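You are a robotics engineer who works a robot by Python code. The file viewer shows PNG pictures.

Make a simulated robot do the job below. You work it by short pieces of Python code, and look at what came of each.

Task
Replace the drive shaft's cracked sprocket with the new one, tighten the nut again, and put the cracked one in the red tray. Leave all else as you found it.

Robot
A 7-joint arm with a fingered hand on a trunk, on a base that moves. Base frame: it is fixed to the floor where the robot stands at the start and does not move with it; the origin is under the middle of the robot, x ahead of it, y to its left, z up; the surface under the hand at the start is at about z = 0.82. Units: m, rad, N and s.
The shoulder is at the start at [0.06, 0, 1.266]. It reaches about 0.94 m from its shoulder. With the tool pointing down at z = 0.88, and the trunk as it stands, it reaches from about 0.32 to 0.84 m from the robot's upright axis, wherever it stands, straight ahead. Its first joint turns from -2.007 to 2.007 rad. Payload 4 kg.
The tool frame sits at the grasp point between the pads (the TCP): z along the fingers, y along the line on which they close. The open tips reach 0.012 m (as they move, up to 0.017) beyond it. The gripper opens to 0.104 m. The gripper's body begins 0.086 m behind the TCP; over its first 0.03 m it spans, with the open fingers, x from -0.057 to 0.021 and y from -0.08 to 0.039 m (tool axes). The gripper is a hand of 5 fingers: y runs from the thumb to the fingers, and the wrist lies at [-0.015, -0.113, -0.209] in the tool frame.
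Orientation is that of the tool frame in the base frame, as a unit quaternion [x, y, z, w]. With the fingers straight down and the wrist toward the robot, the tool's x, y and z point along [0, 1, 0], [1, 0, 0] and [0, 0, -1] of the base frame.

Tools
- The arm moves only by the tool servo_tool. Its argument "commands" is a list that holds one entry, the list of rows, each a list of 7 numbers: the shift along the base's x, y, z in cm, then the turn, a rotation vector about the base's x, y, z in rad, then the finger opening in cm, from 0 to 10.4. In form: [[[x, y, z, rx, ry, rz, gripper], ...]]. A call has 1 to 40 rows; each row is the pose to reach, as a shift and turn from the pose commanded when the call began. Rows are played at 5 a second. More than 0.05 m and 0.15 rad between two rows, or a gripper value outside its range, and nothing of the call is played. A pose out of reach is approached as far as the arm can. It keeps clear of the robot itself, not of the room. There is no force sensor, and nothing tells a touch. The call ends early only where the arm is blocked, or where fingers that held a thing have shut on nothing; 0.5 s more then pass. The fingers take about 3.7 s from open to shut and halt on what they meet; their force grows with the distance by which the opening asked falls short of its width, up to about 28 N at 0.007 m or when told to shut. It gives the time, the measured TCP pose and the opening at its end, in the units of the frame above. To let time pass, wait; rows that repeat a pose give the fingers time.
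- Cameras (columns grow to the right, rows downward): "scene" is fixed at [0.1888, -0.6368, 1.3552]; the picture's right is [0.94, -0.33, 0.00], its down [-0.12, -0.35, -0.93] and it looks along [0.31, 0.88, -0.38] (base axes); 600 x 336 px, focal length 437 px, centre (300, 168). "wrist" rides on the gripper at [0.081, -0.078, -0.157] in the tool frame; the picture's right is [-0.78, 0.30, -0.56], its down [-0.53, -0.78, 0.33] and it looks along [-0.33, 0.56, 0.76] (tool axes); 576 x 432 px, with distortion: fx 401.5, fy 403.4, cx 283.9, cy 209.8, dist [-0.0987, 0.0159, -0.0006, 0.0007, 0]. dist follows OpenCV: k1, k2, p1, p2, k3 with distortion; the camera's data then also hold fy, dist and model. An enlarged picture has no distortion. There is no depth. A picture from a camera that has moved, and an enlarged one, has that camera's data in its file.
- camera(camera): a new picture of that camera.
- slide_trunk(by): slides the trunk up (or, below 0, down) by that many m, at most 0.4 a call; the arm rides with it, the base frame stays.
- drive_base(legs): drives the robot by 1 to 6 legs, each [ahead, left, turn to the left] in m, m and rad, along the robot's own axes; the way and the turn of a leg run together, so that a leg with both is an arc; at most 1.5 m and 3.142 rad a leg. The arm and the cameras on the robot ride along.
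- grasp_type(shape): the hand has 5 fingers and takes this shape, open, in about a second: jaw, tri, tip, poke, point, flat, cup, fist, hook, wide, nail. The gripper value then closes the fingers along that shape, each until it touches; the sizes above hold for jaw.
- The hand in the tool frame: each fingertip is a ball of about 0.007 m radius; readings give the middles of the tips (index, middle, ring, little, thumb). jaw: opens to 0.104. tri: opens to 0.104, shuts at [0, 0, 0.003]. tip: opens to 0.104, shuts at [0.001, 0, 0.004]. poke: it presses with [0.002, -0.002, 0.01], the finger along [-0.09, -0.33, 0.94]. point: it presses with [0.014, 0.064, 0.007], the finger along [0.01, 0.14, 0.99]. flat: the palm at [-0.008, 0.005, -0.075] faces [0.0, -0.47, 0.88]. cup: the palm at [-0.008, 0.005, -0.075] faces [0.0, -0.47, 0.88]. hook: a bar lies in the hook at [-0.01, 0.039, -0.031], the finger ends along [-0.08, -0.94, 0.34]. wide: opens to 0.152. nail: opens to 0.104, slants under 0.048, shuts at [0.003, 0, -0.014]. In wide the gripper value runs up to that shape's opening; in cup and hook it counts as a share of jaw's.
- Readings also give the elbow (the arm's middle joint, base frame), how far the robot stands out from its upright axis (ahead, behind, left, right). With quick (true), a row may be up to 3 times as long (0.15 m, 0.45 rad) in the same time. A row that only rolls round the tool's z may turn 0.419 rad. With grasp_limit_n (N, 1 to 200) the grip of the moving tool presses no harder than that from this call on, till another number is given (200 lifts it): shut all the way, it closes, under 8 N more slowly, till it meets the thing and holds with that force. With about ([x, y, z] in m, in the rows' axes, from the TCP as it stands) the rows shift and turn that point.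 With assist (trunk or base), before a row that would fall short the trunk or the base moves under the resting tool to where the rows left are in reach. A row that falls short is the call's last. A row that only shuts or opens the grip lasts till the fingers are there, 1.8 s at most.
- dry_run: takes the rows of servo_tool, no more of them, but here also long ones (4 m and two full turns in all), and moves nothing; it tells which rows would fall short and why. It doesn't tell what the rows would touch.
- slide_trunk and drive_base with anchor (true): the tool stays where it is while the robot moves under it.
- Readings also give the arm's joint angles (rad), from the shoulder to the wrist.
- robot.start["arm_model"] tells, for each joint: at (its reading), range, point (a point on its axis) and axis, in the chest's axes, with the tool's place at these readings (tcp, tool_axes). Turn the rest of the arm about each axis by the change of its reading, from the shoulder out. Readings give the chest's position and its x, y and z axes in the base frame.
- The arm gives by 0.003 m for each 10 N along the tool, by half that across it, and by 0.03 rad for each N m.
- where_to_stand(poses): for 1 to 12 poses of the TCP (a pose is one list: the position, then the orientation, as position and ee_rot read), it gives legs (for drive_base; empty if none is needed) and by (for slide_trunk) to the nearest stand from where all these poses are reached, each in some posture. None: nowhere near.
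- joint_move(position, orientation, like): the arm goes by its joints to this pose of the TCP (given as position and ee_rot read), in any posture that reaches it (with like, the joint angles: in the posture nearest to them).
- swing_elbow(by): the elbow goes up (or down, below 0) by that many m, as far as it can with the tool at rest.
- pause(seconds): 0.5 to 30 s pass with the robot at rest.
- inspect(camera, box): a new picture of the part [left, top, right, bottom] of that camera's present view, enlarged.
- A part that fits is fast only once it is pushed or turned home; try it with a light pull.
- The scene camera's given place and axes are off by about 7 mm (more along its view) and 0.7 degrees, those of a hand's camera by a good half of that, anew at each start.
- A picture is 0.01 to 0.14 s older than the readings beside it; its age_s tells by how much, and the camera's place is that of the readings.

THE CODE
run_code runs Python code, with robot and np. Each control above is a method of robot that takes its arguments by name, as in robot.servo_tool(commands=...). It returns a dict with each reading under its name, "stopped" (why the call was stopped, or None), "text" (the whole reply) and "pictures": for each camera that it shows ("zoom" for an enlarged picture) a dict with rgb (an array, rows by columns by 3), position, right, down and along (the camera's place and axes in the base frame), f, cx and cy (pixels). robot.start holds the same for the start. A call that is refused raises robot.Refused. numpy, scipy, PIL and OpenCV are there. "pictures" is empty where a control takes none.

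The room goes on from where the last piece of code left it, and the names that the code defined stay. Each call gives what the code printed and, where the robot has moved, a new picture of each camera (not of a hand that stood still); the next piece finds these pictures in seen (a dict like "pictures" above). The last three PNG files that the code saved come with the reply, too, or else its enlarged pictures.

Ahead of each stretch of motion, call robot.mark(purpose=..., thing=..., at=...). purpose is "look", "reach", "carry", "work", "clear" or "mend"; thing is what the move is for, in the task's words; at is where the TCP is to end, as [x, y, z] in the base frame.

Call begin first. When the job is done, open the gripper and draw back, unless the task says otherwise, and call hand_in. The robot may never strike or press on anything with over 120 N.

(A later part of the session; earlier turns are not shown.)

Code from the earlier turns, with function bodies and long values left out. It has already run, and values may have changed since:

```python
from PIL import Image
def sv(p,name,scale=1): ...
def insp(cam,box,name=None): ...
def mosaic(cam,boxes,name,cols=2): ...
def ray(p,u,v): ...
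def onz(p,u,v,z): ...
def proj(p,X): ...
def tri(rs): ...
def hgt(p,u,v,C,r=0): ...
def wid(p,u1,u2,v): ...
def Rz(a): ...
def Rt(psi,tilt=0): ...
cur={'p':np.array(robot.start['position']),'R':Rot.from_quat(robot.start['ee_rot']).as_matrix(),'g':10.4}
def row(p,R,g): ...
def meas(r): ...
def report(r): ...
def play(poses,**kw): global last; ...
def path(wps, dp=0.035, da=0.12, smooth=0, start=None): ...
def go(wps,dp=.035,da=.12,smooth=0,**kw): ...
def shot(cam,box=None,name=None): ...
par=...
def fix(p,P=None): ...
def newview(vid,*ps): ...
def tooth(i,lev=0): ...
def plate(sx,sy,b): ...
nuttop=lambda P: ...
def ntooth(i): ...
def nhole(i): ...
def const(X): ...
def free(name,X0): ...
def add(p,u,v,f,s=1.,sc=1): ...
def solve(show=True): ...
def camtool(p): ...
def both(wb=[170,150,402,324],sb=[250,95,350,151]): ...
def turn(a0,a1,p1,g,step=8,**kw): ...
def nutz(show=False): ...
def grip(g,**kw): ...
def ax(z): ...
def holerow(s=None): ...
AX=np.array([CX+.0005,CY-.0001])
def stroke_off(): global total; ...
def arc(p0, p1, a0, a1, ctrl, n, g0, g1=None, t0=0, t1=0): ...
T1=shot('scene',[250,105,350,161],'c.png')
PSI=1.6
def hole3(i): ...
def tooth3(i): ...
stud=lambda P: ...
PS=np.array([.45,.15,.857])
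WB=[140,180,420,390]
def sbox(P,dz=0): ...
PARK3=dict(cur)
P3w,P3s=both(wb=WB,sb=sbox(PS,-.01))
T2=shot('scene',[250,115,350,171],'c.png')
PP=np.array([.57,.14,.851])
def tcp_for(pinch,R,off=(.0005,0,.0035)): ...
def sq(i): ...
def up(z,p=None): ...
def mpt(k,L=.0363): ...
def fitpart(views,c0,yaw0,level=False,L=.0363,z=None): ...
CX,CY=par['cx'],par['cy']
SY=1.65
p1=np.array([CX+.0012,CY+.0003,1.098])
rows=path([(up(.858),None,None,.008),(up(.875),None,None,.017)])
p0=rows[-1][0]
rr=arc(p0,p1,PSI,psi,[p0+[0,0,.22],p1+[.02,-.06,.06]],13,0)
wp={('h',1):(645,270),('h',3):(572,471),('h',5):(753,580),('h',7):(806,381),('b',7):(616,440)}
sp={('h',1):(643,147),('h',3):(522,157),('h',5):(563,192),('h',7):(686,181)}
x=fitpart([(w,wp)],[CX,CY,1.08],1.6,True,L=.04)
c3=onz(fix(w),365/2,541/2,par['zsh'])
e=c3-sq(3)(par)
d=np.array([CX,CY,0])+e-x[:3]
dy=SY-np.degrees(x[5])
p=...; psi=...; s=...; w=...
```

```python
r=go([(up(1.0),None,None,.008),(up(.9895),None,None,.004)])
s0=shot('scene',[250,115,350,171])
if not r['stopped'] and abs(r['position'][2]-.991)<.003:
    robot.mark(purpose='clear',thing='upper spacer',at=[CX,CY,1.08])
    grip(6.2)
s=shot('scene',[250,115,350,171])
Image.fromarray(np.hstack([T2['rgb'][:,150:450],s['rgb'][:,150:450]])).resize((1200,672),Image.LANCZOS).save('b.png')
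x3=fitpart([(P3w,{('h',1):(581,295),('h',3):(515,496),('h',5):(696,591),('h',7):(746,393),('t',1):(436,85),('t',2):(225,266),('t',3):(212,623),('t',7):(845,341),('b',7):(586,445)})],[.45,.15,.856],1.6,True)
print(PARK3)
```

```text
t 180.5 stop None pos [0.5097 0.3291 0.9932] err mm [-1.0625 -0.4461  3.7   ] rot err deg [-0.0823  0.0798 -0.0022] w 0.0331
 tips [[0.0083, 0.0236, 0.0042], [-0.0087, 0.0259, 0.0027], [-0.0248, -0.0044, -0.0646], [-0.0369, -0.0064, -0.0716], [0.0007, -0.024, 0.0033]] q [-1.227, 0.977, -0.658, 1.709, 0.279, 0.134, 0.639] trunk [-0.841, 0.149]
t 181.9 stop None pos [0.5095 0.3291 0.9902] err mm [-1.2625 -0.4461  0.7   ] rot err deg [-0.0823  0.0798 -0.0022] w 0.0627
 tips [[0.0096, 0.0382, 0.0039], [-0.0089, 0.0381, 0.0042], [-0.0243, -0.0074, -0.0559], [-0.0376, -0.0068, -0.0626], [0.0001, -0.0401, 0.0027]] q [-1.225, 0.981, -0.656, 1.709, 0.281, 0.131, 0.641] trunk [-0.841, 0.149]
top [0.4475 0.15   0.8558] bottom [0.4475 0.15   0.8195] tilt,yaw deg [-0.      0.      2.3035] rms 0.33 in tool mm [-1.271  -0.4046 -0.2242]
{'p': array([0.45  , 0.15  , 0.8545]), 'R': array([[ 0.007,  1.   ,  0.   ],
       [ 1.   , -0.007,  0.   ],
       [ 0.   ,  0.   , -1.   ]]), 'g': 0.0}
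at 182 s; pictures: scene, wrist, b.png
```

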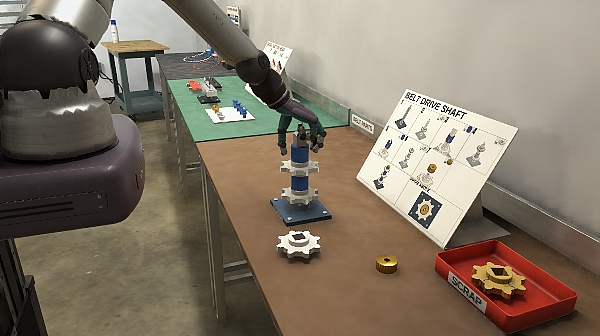

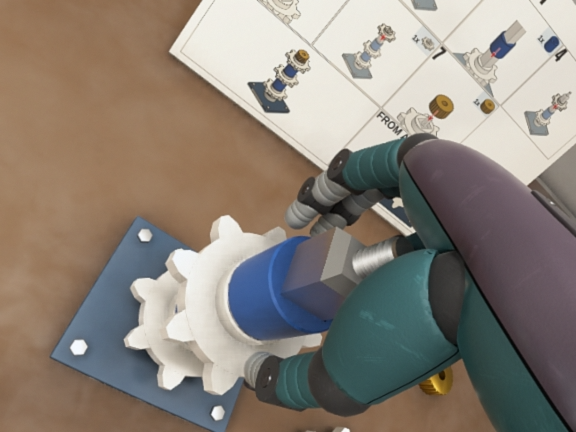

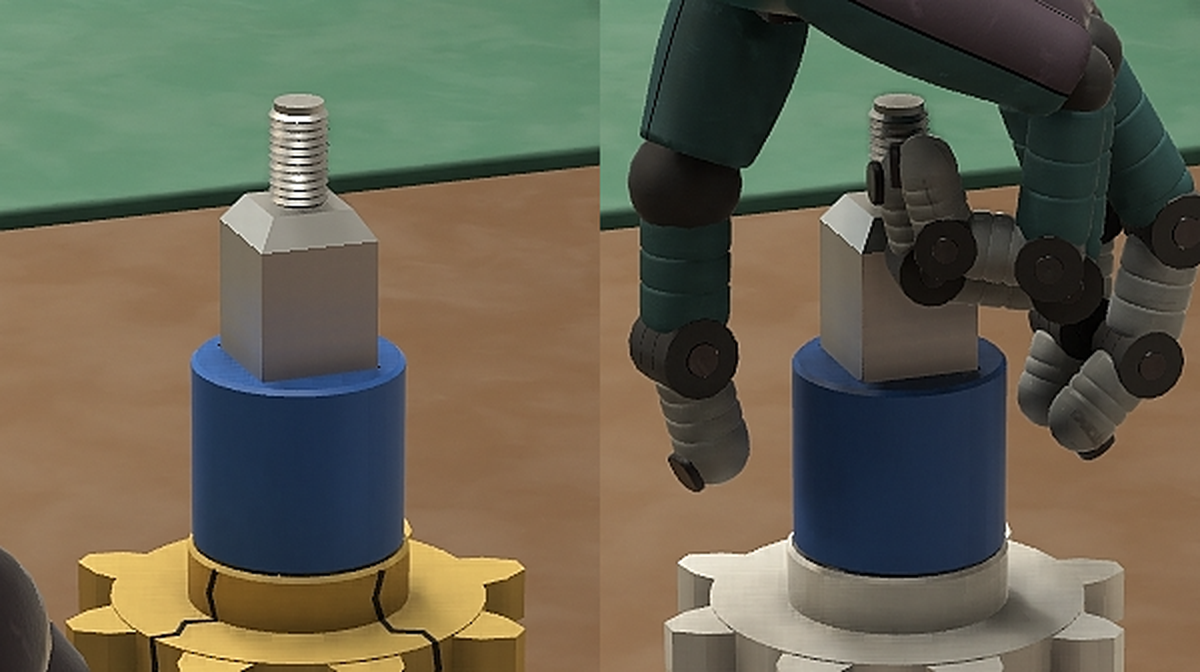

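```python
pg=np.array([.4492,.1495,.8548])
robot.mark(purpose='reach',thing='top sprocket',at=list(pg))
rows=path([(up(1.022),None,None)],dp=.017)
p0=rows[-1][0];p1=pg+[0,0,.012]
rr=arc(p0,p1,psi,2.0,[p0+[0,-.06,.08],p1+[0,0,.2]],12,6.2,5.4)
print(np.array([q[0] for q in rr]))
r=play(rows+rr+[(pg+[0,0,.005],Rt(2),5.0),(pg,Rt(2),5.0)])
w,s=both(wb=WB,sb=sbox(PS,-.01))
```

```text
[[0.5103 0.3198 1.0334]
 [0.5083 0.3056 1.0458]
 [0.5042 0.2871 1.0561]
 [0.4978 0.2651 1.0615]
 [0.4894 0.2411 1.0597]
 [0.48   0.217  1.0494]
 [0.4706 0.1949 1.03  ]
 [0.4622 0.1764 1.0025]
 [0.4558 0.1628 0.9687]
 [0.4517 0.1544 0.9319]
 [0.4497 0.1504 0.8964]
 [0.4492 0.1495 0.8668]]
t 185.7 stop None pos [0.4484 0.1517 0.856 ] err mm [-0.8  2.2  1.2] rot err deg [-0.162  -0.0028 -0.2172] w 0.0488
 tips [[0.0089, 0.0322, 0.0038], [-0.0094, 0.0328, 0.0042], [-0.0257, -0.0072, -0.0558], [-0.0364, -0.0086, -0.0605], [0.0, -0.0318, 0.0031]] q [-0.815, 1.178, -0.365, 2.058, 0.138, -0.579, 0.592] trunk [-0.841, 0.149]
at 186 s; pictures: scene, wrist, a.png, b.png
```

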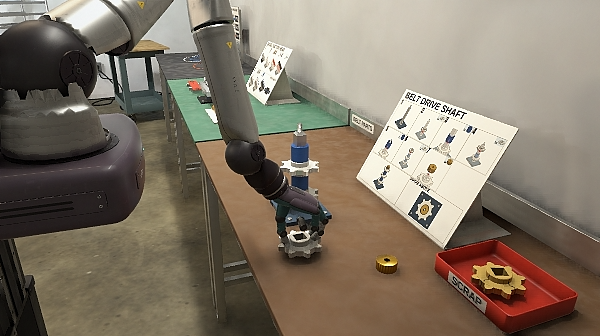

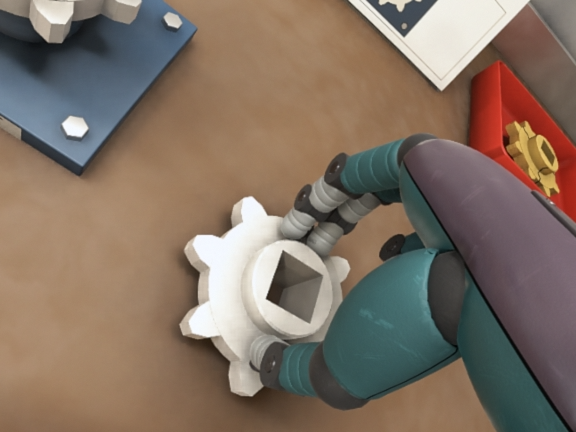

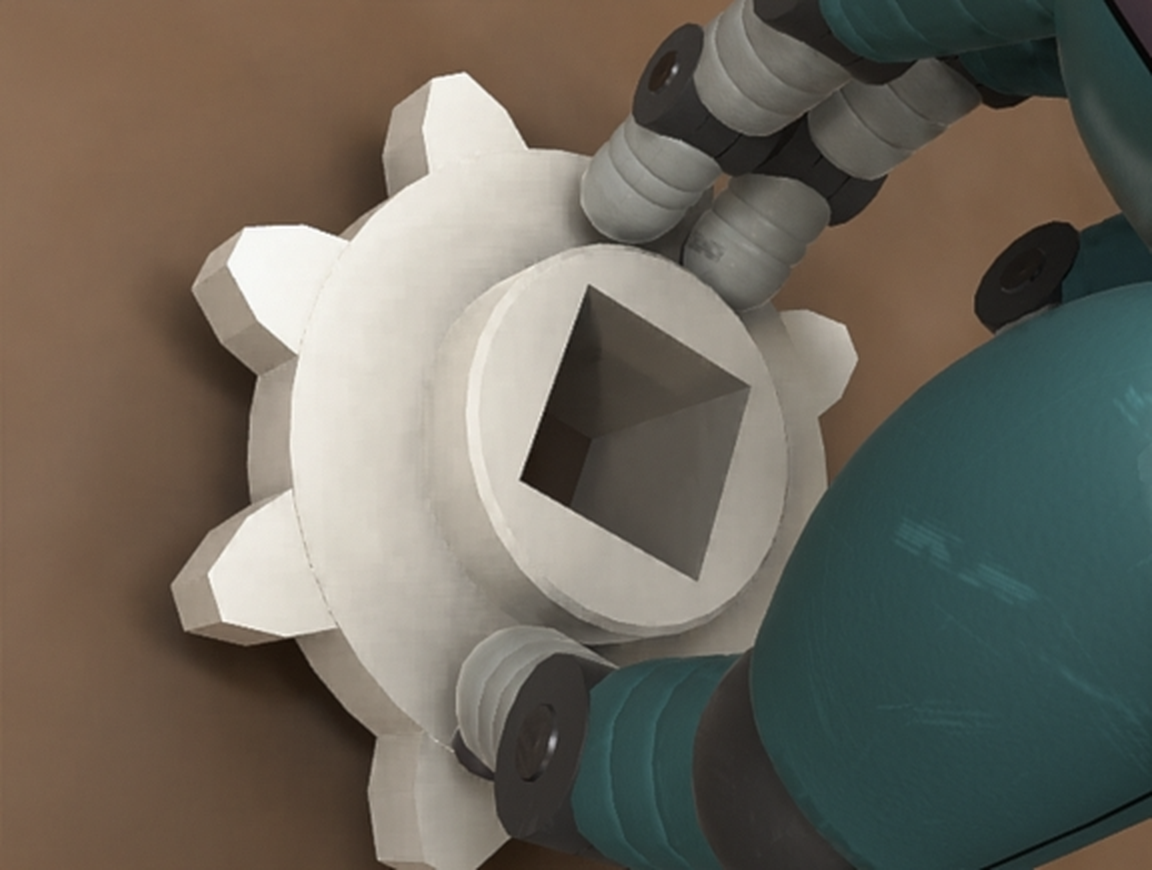

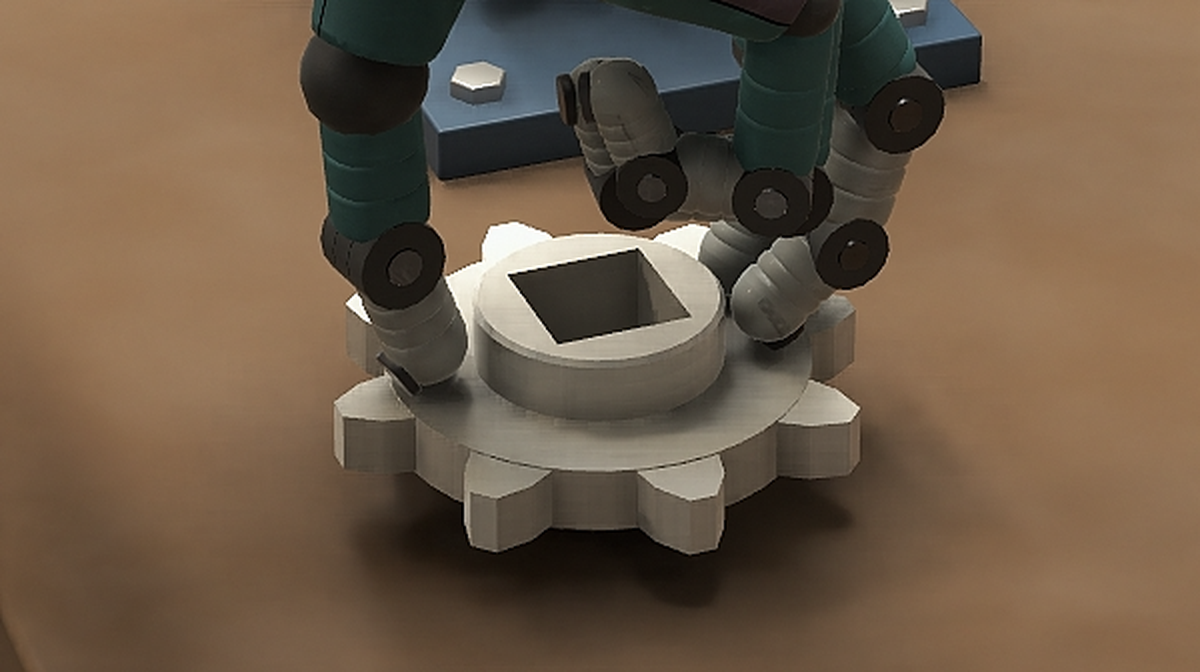

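```python
r=grip(0)
if .030<r['width']<.040:
    psi=1.0
    p1=np.array([CX+.0010,CY+.0003,1.105])
    robot.mark(purpose='carry',thing='top sprocket',at=[CX,CY,1.038])
    rows=path([(up(.863),None,None,.008),(up(.88),None,None,.017)])
    p0=rows[-1][0]
    rr=arc(p0,p1,2.0,psi,[p0+[0,0,.25],p1+[-.02,-.06,.06]],14,0)
    print([(round(float(np.hypot(*(q[0][:2]-AX))),3),round(float(q[0][2]),3)) for q in rr])
    r=play(rows+rr+path([(up(1.099,p1),None,None,.004),(up(1.074,p1),None,None,.008)],start=rr[-1]))
w,s=both(wb=WB,sb=[250,100,350,156])
```

```text
t 187.4 stop None pos [0.4486 0.1518 0.856 ] err mm [-0.6  2.3  1.2] rot err deg [ 0.0028 -0.1619 -0.2995] w 0.035
 tips [[0.0089, 0.0261, 0.0042], [-0.0073, 0.0269, 0.0024], [-0.0246, -0.0081, -0.0619], [-0.0369, -0.0075, -0.0668], [0.0, -0.0263, 0.0023]] q [-0.815, 1.178, -0.365, 2.058, 0.14, -0.581, 0.592] trunk [-0.841, 0.149]
[(0.189, 0.911), (0.186, 0.948), (0.18, 0.987), (0.17, 1.025), (0.156, 1.059), (0.139, 1.088), (0.118, 1.109), (0.097, 1.122), (0.075, 1.129), (0.054, 1.13), (0.035, 1.126), (0.02, 1.12), (0.008, 1.112), (0.001, 1.105)]
t 192.3 stop None pos [0.5104 0.3297 1.0748] err mm [-0.542  -0.0743  0.8   ] rot err deg [-0.0014  0.1619  0.3767] w 0.0352
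 tips [[0.0089, 0.0261, 0.0042], [-0.0073, 0.0269, 0.0024], [-0.0251, -0.0047, -0.0654], [-0.0372, -0.0064, -0.0704], [0.0, -0.0263, 0.0023]] q [-1.297, 0.813, -0.763, 1.714, 0.239, 0.302, 0.613] trunk [-0.841, 0.149]
at 192 s; pictures: scene, wrist, a.png, b.png
```

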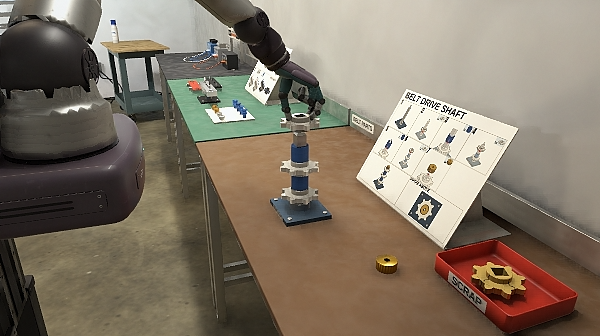

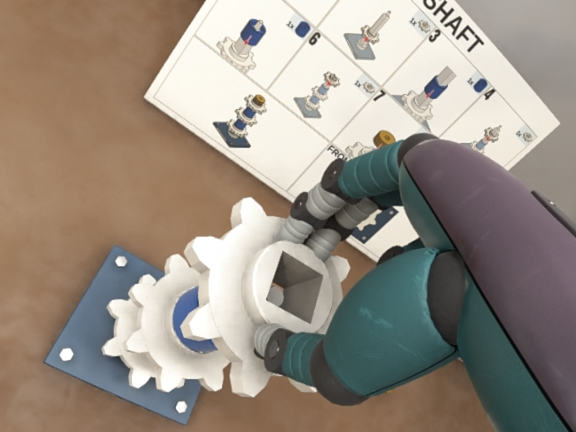

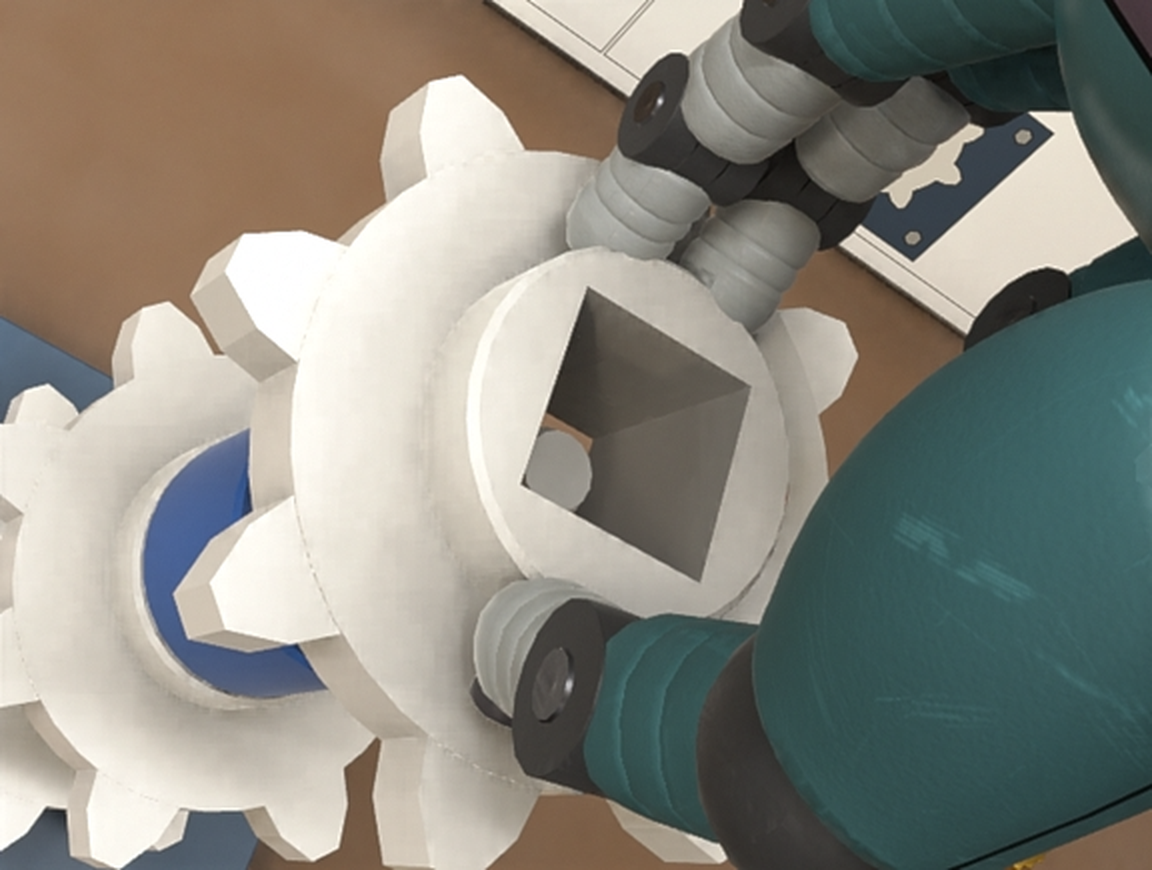

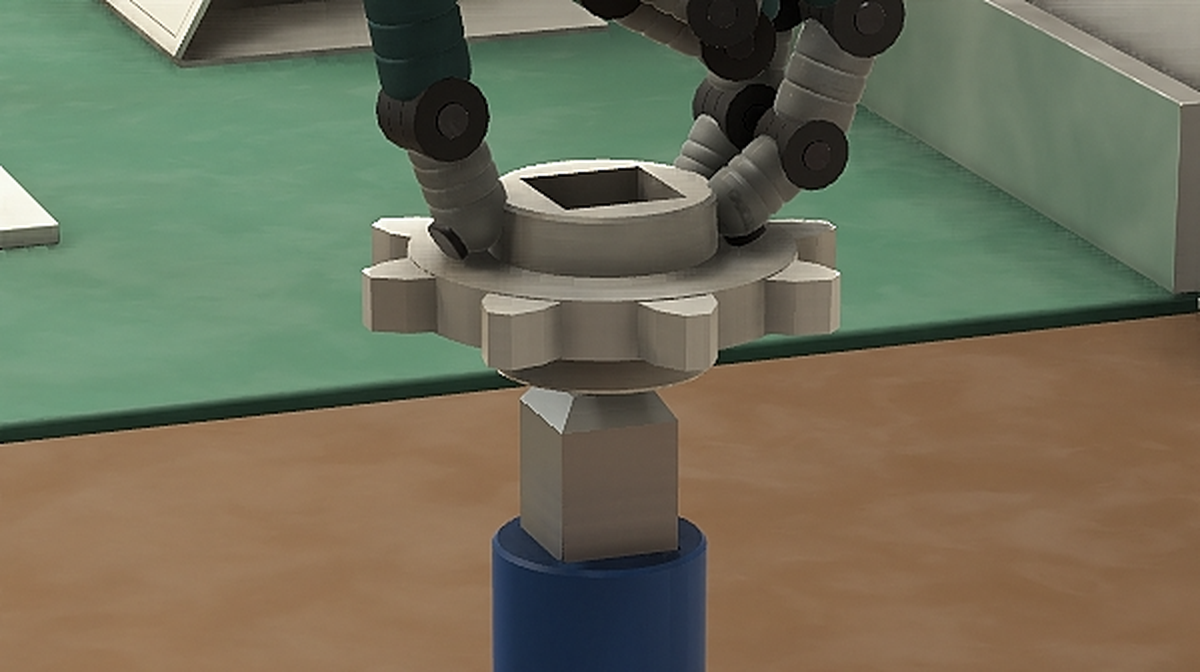

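```python
wp={('h',1):(588,287),('h',3):(521,485),('h',5):(700,582),('h',7):(751,386),('t',1):(444,78),('t',2):(235,254),('t',3):(217,609),('t',7):(851,338),('b',7):(594,438)}
x=fitpart([(w,wp)],[CX,CY,1.075],1.6)
sx=onz(fix(w),557/2-.25,471/2-.25,par['zstud']);d=sx-x[:3];d[2]=0;dy=SY-np.degrees(x[5]);print('need',d*1000,dy)
if np.abs(d).max()<.002 and abs(dy)<2.5:
    p=cur['p']+.7*d;psi+=dy
    r=go([(up(1.070,p),Rt(psi),None,.003),(up(1.0372,p),None,None,.004)])
    w=shot('wrist',WB,'a.png');s=shot('scene',[250,105,350,161])
    Image.fromarray(np.hstack([T1['rgb'][:,150:450],s['rgb'][:,150:450]])).resize((1200,672),Image.LANCZOS).save('b.png')
```

```text
top [0.5107 0.3308 1.0748] bottom [0.5108 0.3307 1.0385] tilt,yaw deg [-0.2648 -0.2164  3.057 ] rms 0.42 in tool mm [1.1325 0.3209 0.0039]
need [-1.6009 -0.2053  0.    ] -1.4069936518025603
t 194.8 stop None pos [0.5087 0.33   1.0374] err mm [-1.1214  0.3694  0.2   ] rot err deg [0.0006 0.1621 0.0828] w 0.035
 tips [[0.0089, 0.0261, 0.0042], [-0.0073, 0.0269, 0.0024], [-0.0251, -0.0047, -0.0654], [-0.0372, -0.0064, -0.0704], [0.0, -0.0263, 0.0023]] q [-1.288, 0.895, -0.74, 1.716, 0.271, 0.244, 0.656] trunk [-0.841, 0.149]
at 195 s; pictures: scene, wrist, a.png, b.png
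```

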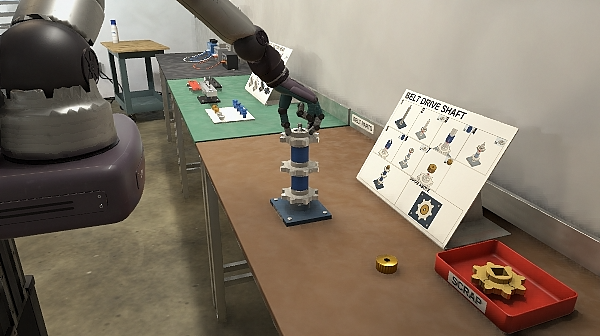

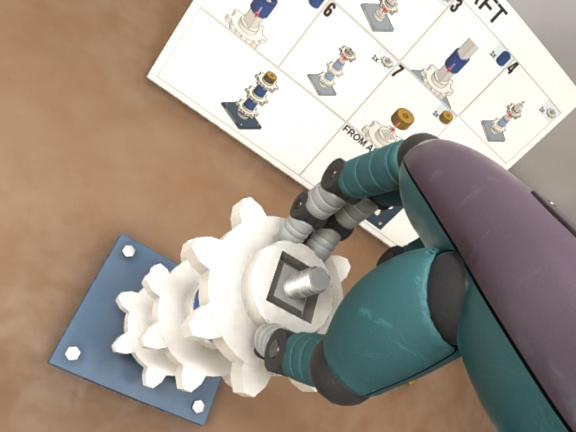

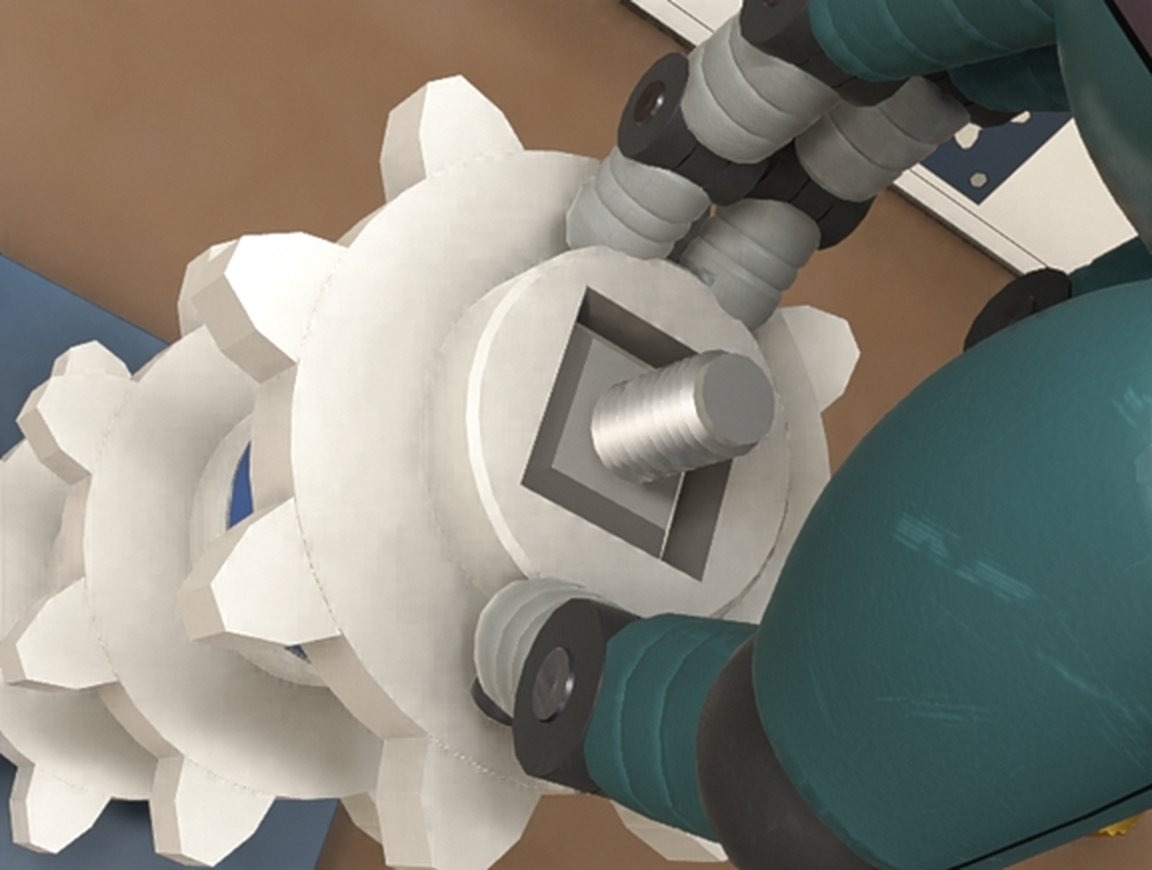

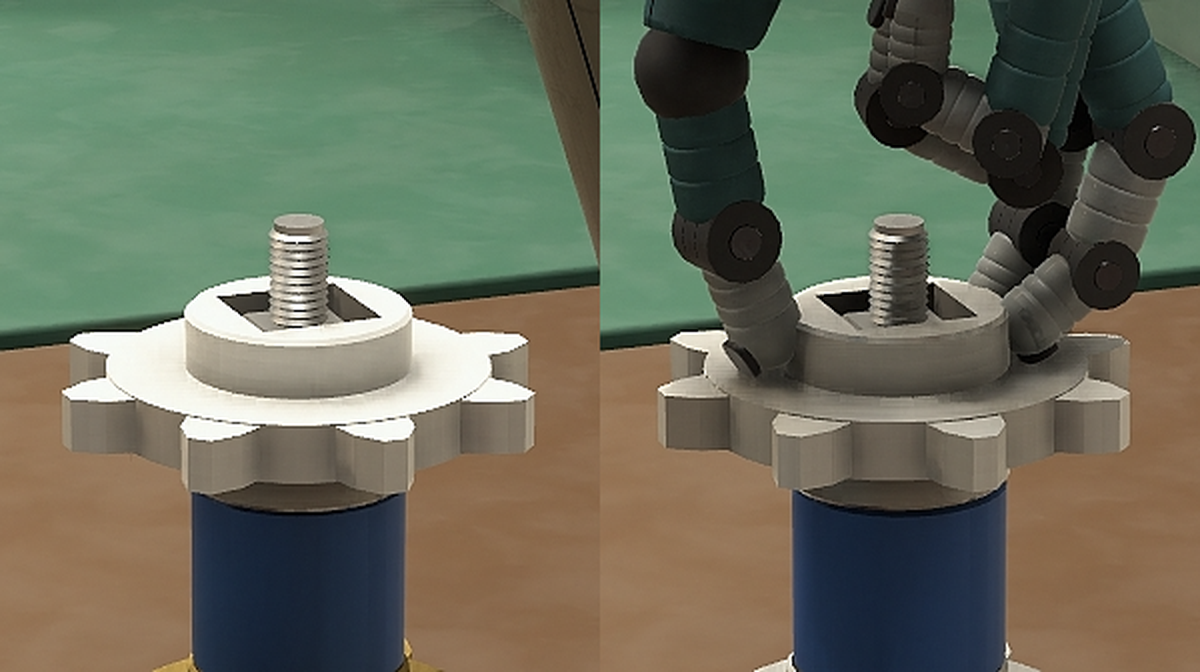

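```python
robot.mark(purpose='clear',thing='top sprocket',at=[CX,CY,1.07])
grip(5.8)
pg=np.array([.6000,.0312,.8328])
robot.mark(purpose='reach',thing='nut',at=list(pg))
rows=path([(up(1.06),None,6.2)],dp=.012)
p0=rows[-1][0];p1=pg+[0,0,.028]
rr=arc(p0,p1,psi,65,[p0+[.005,-.07,.08],p1+[0,0,.18]],14,6.2,6.4)
print(np.array([q[0] for q in rr])[::2])
r=play(rows+rr+[(pg+[0,0,.014],Rt(65),6.2),(pg+[0,0,.005],Rt(65),6.0),(pg,Rt(65),5.8)])
w,s=both(wb=[170,180,402,354],sb=sbox(pg,-.005))
T3=shot('scene',[250,105,350,161])
Image.fromarray(np.hstack([T1['rgb'][:,150:450],T3['rgb'][:,150:450]])).resize((1200,672),Image.LANCZOS).save('c.png')
```

```text
t 196.3 stop None pos [0.5085 0.3305 1.0373] err mm [-1.3214  0.8694  0.1   ] rot err deg [0.0006 0.1621 0.0828] w 0.0589
 tips [[0.0092, 0.0361, 0.0037], [-0.0096, 0.0361, 0.004], [-0.0252, -0.0067, -0.0581], [-0.0374, -0.0067, -0.063], [0.0003, -0.0368, 0.004]] q [-1.29, 0.899, -0.742, 1.714, 0.271, 0.246, 0.656] trunk [-0.841, 0.149]
[[0.5109 0.3198 1.0693]
 [0.5182 0.2834 1.0855]
 [0.5343 0.2247 1.0846]
 [0.5568 0.1542 1.0579]
 [0.5788 0.0901 1.0071]
 [0.5937 0.0483 0.9434]
 [0.5995 0.0324 0.8836]]
t 201.4 stop None pos [0.5983 0.0315 0.8336] err mm [-1.7  0.3  0.8] rot err deg [0.     0.     0.0419] w 0.0574
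 tips [[0.0092, 0.0361, 0.0037], [-0.0076, 0.0361, 0.004], [-0.0243, -0.0069, -0.055], [-0.0355, -0.0083, -0.0622], [0.0003, -0.0368, 0.004]] q [0.696, 1.58, 0.888, 1.319, -0.586, 0.475, -1.215] trunk [-0.841, 0.149]
at 201 s; pictures: scene, wrist, a.png, b.png, c.png
```

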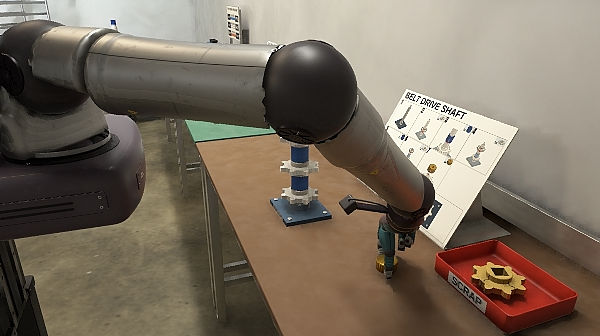

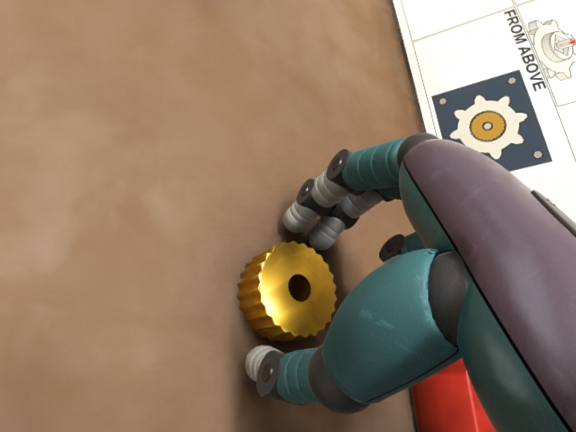

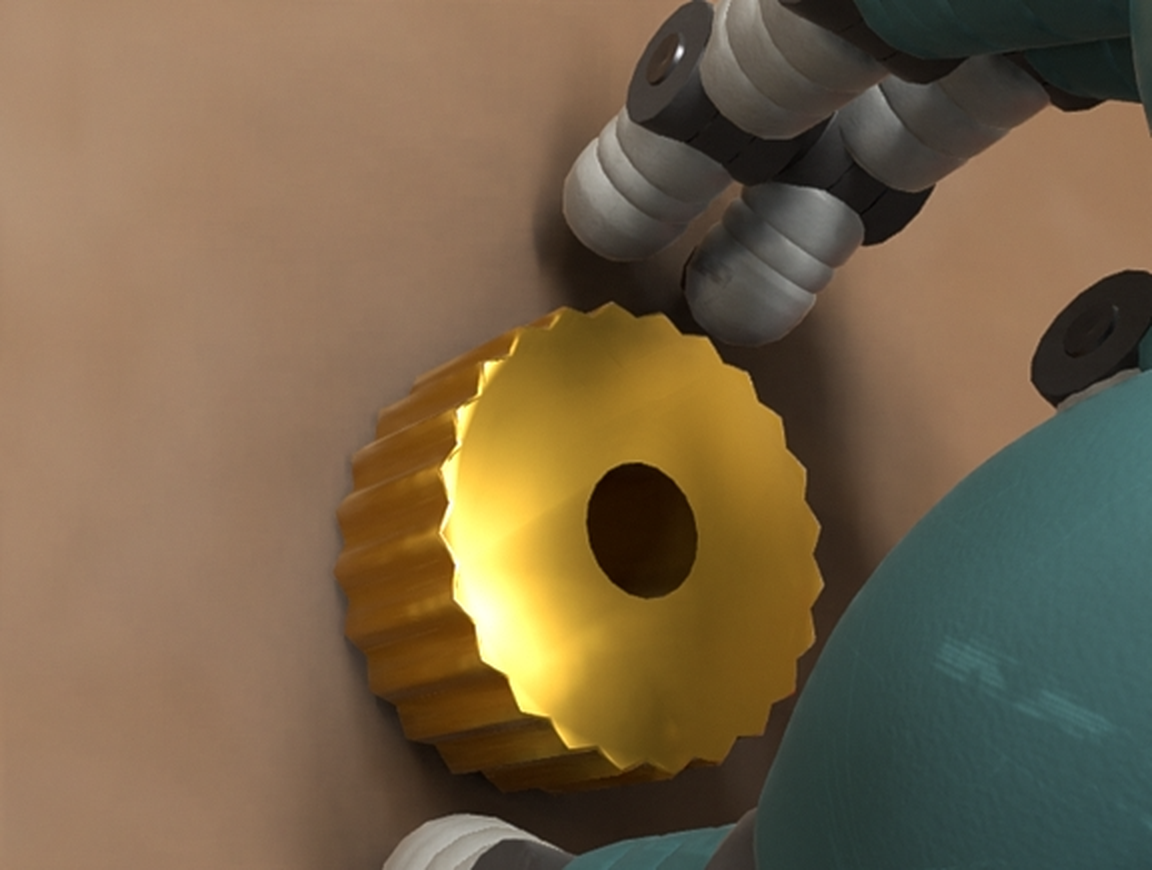

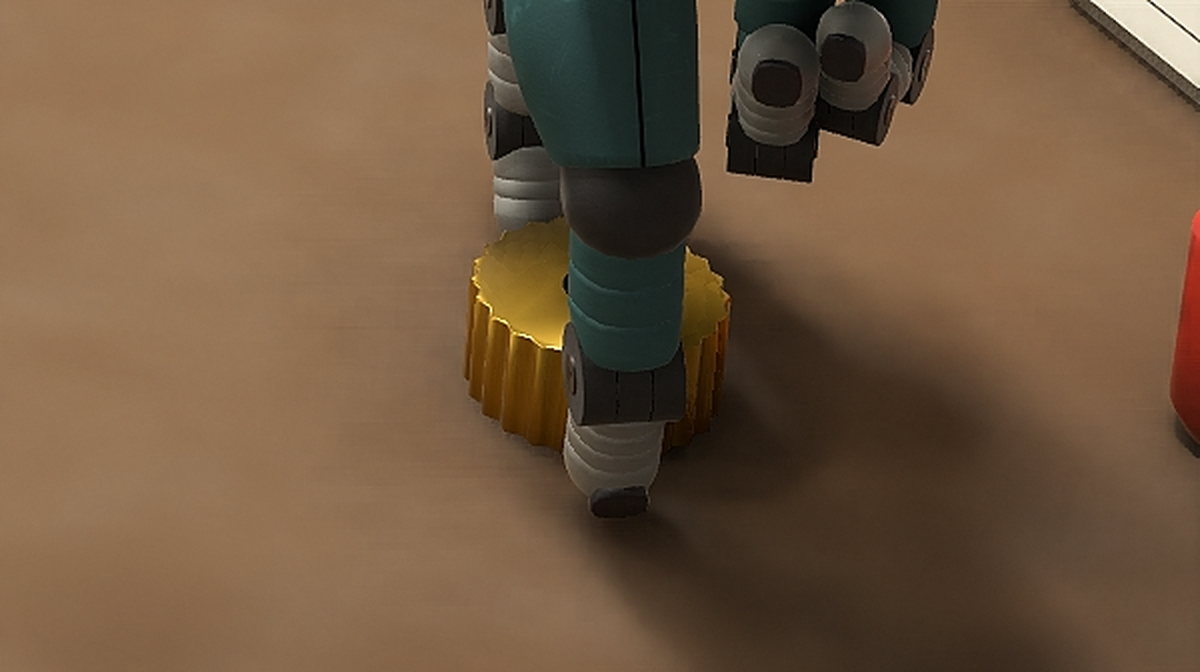

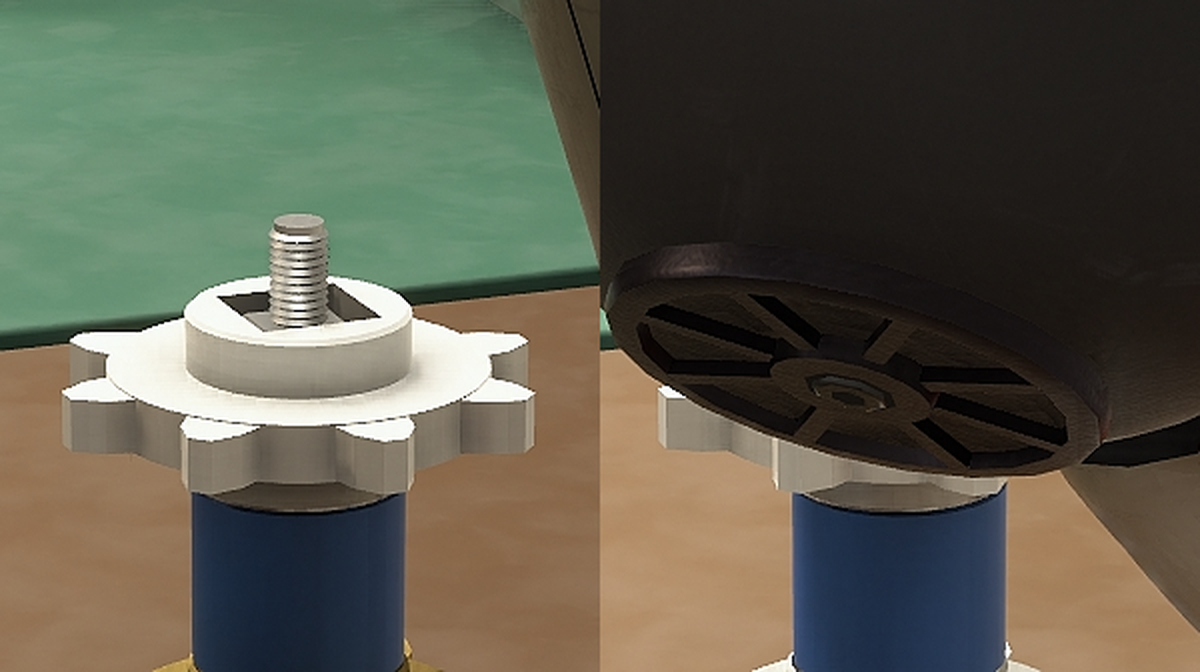

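```python
X=onz(fix(w),642/2,530/2,.8400);print(1000*w['tR'].T@(X-w['tp']))
r=grip(0)
if .028<r['width']<.040:
    p1=np.array([CX+.0015,CY-.0003,1.086])
    robot.mark(purpose='carry',thing='nut',at=[CX,CY,1.06])
    rows=path([(up(.841),None,None,.008),(up(.858),None,None,.017)])
    p0=rows[-1][0]
    rr=arc(p0,p1,65,180,[p0+[-.02,0,.27],p1+[.01,-.07,.06]],17,0)
    print([(round(float(np.hypot(*(q[0][:2]-AX))),3),round(float(q[0][2]),3)) for q in rr])
    print('wrist',np.array([q[0]+q[1]@[-.015,-.113,-.209] for q in rr])[::3])
    rows=rows+rr+path([(up(1.075,p1),None,None,.004)],start=rr[-1])
    d=robot.dry_run(commands=[[row(*q) for q in rows]]);print(d['text'])
    if 'every row' in d['text']: r=play(rows)
w,s=both(wb=WB,sb=[250,95,350,151])
print(proj(fix(w),[tooth(i)(par) for i in range(8)])*2)
```

```text
[-1.4622  0.0242 -6.4   ]
t 203.2 stop None pos [0.5983 0.0317 0.8336] err mm [-1.7  0.5  0.8] rot err deg [0.     0.     0.0419] w 0.0312
 tips [[0.0086, 0.0238, 0.0041], [-0.0089, 0.0233, 0.0044], [-0.0248, -0.0068, -0.0607], [-0.0364, -0.0076, -0.067], [-0.0001, -0.0287, 0.0026]] q [0.696, 1.58, 0.888, 1.319, -0.586, 0.473, -1.215] trunk [-0.841, 0.149]
[(0.31, 0.885), (0.306, 0.917), (0.298, 0.951), (0.286, 0.985), (0.27, 1.017), (0.249, 1.045), (0.223, 1.069), (0.195, 1.088), (0.165, 1.102), (0.135, 1.11), (0.105, 1.114), (0.078, 1.114), (0.055, 1.11), (0.035, 1.105), (0.02, 1.099), (0.008, 1.092), (0.001, 1.086)]
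wrist [[ 0.5767 -0.08    1.094 ]
 [ 0.6043 -0.0597  1.1935]
 [ 0.621   0.0137  1.2784]
 [ 0.6278  0.125   1.3193]
 [ 0.6291  0.2376  1.3194]
 [ 0.6266  0.323   1.3009]]
every row is in reach
fingertips at the last pose, as now bent (base frame): [[0.487, 0.32, 1.072], [0.487, 0.338, 1.072], [0.517, 0.354, 1.137], [0.517, 0.365, 1.143], [0.538, 0.329, 1.073]]
t 208.5 stop None pos [0.511  0.33   1.0769] err mm [-0.442   0.8257  1.9   ] rot err deg [-0.162   0.3239 -0.2429] w 0.03
 tips [[0.0086, 0.0238, 0.0041], [-0.0081, 0.0221, 0.0038], [-0.025, -0.0037, -0.0651], [-0.0371, -0.005, -0.0701], [-0.0001, -0.0287, 0.0026]] q [-0.229, 1.405, 1.211, 0.688, -0.681, 1.89, -2.211] trunk [-0.841, 0.149]
[[287.3993 879.6392]
 [551.2996 858.4441]
 [696.9844 649.3017]
 [679.8871 398.4559]
 [529.621  214.4862]
 [303.6612 177.0329]
 [105.2316 340.1552]
 [ 83.4671 649.2691]]
at 208 s; pictures: scene, wrist, a.png, b.png
```

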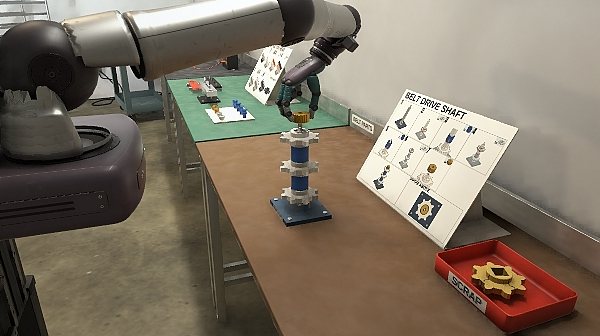

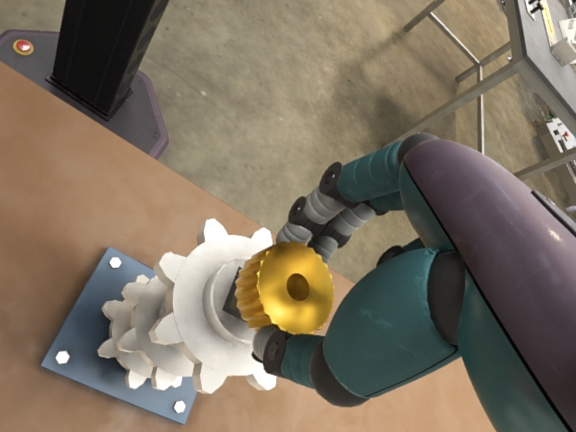

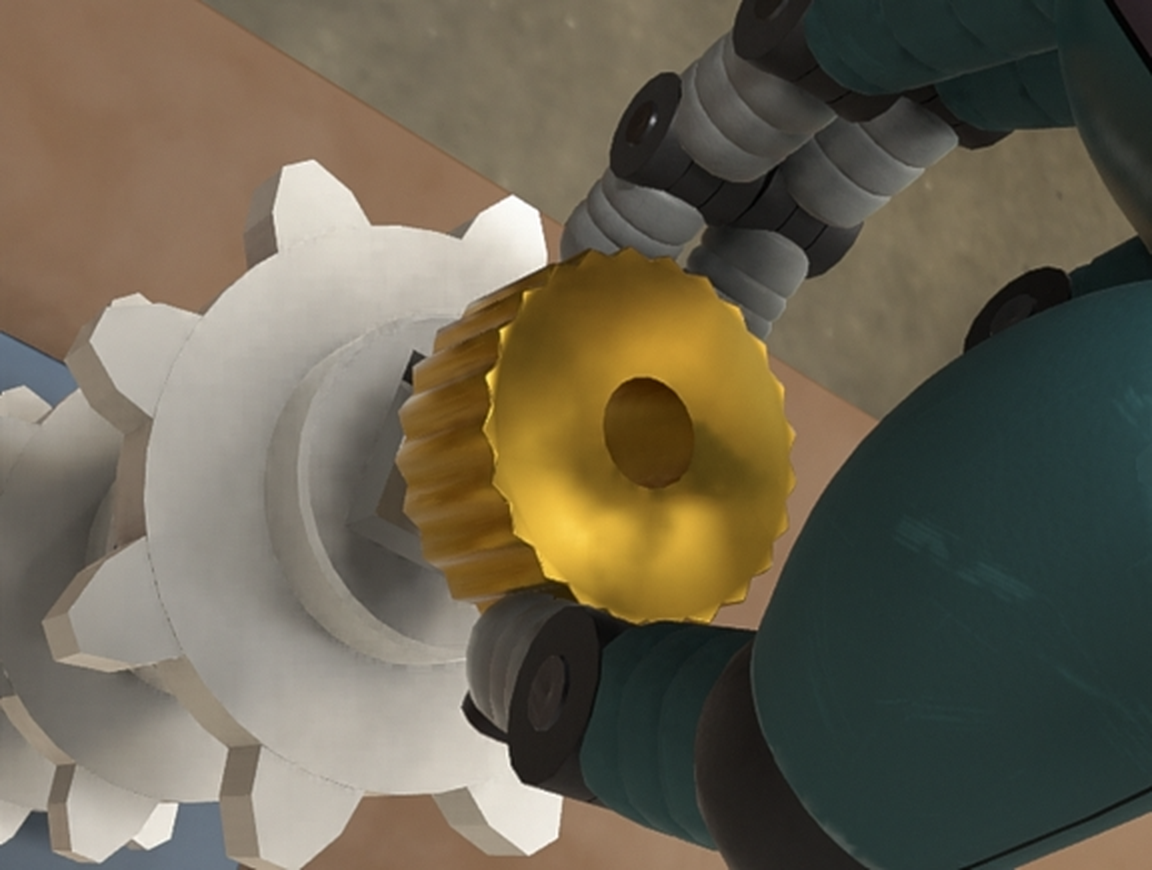

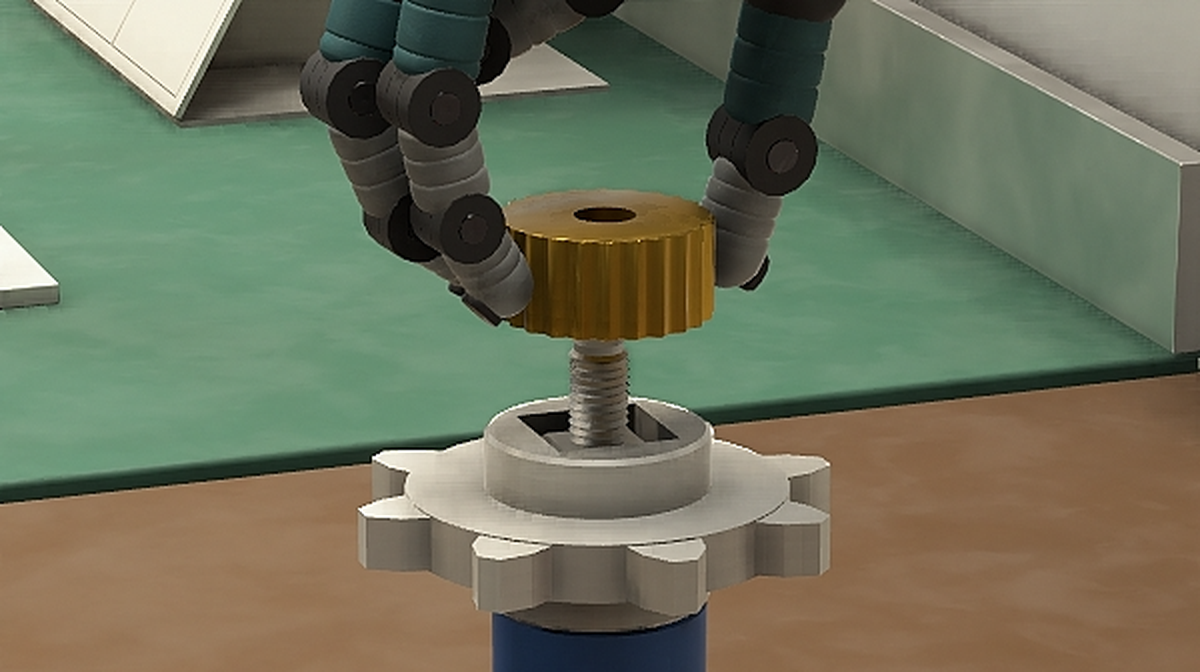

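```python
def nutpos(w,s,teeth,hw,hs,off=(-.0003,.0001)):
    x=fitpart([(w,{('t',i):uv for i,uv in teeth.items()})],[CX,CY,1.0387],1.6,True,z=par['zd3']+par['hub'])
    e=x[:3]-[CX+off[0],CY+off[1],x[2]]
    o,d=ray(fix(w),hw[0]/2-.25,hw[1]/2-.25)
    X,res=tri([(o-e,d),ray(fix(s),hs[0]/2-.25,hs[1]/2-.25)])
    print('view off',e*1000,'nut top',X,'off axis mm',(X[:2]-[CX,CY])*1000,res);return X
X=nutpos(w,s,{5:(299,164),6:(99,324),7:(76,632),4:(527,204),1:(544,847)},(649,432),(605,214))
print(proj(fix(s),[[CX,CY,X[2]],[CX,CY,1.0589]])*2)
```

```text
top [0.5087 0.3278 1.0387] bottom [0.5087 0.3278 1.0024] tilt,yaw deg [0.     0.     1.3181] rms 0.31 in tool mm [ 2.0962  2.0493 38.2306]
view off [-0.9165 -1.7693  0.    ] nut top [0.5116 0.3307 1.0824] off axis mm [1.6818 1.2276] [np.float64(0.00010269146433187868), np.float64(0.00010269146433204526)]
[[598.2585 215.4293]
 [598.1344 329.2171]]
at 208 s; pictures: none, as the robot has not moved
```

```python
r=go([(cur['p']+[-.0016,-.0012,-.0045],None,None)],dp=.0025)
w,s=both(wb=WB,sb=[250,95,350,151])
```

```text
t 210.0 stop None pos [0.5067 0.328  1.0719] err mm [-3.142   0.0257  1.4   ] rot err deg [-0.162   0.3239 -0.2429] w 0.03
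 tips [[0.0086, 0.0238, 0.0041], [-0.0081, 0.0221, 0.0038], [-0.025, -0.0037, -0.0651], [-0.0371, -0.005, -0.0701], [-0.0001, -0.0287, 0.0026]] q [-0.215, 1.405, 1.21, 0.714, -0.679, 1.876, -2.206] trunk [-0.841, 0.149]
at 210 s; pictures: scene, wrist, a.png, b.png
```

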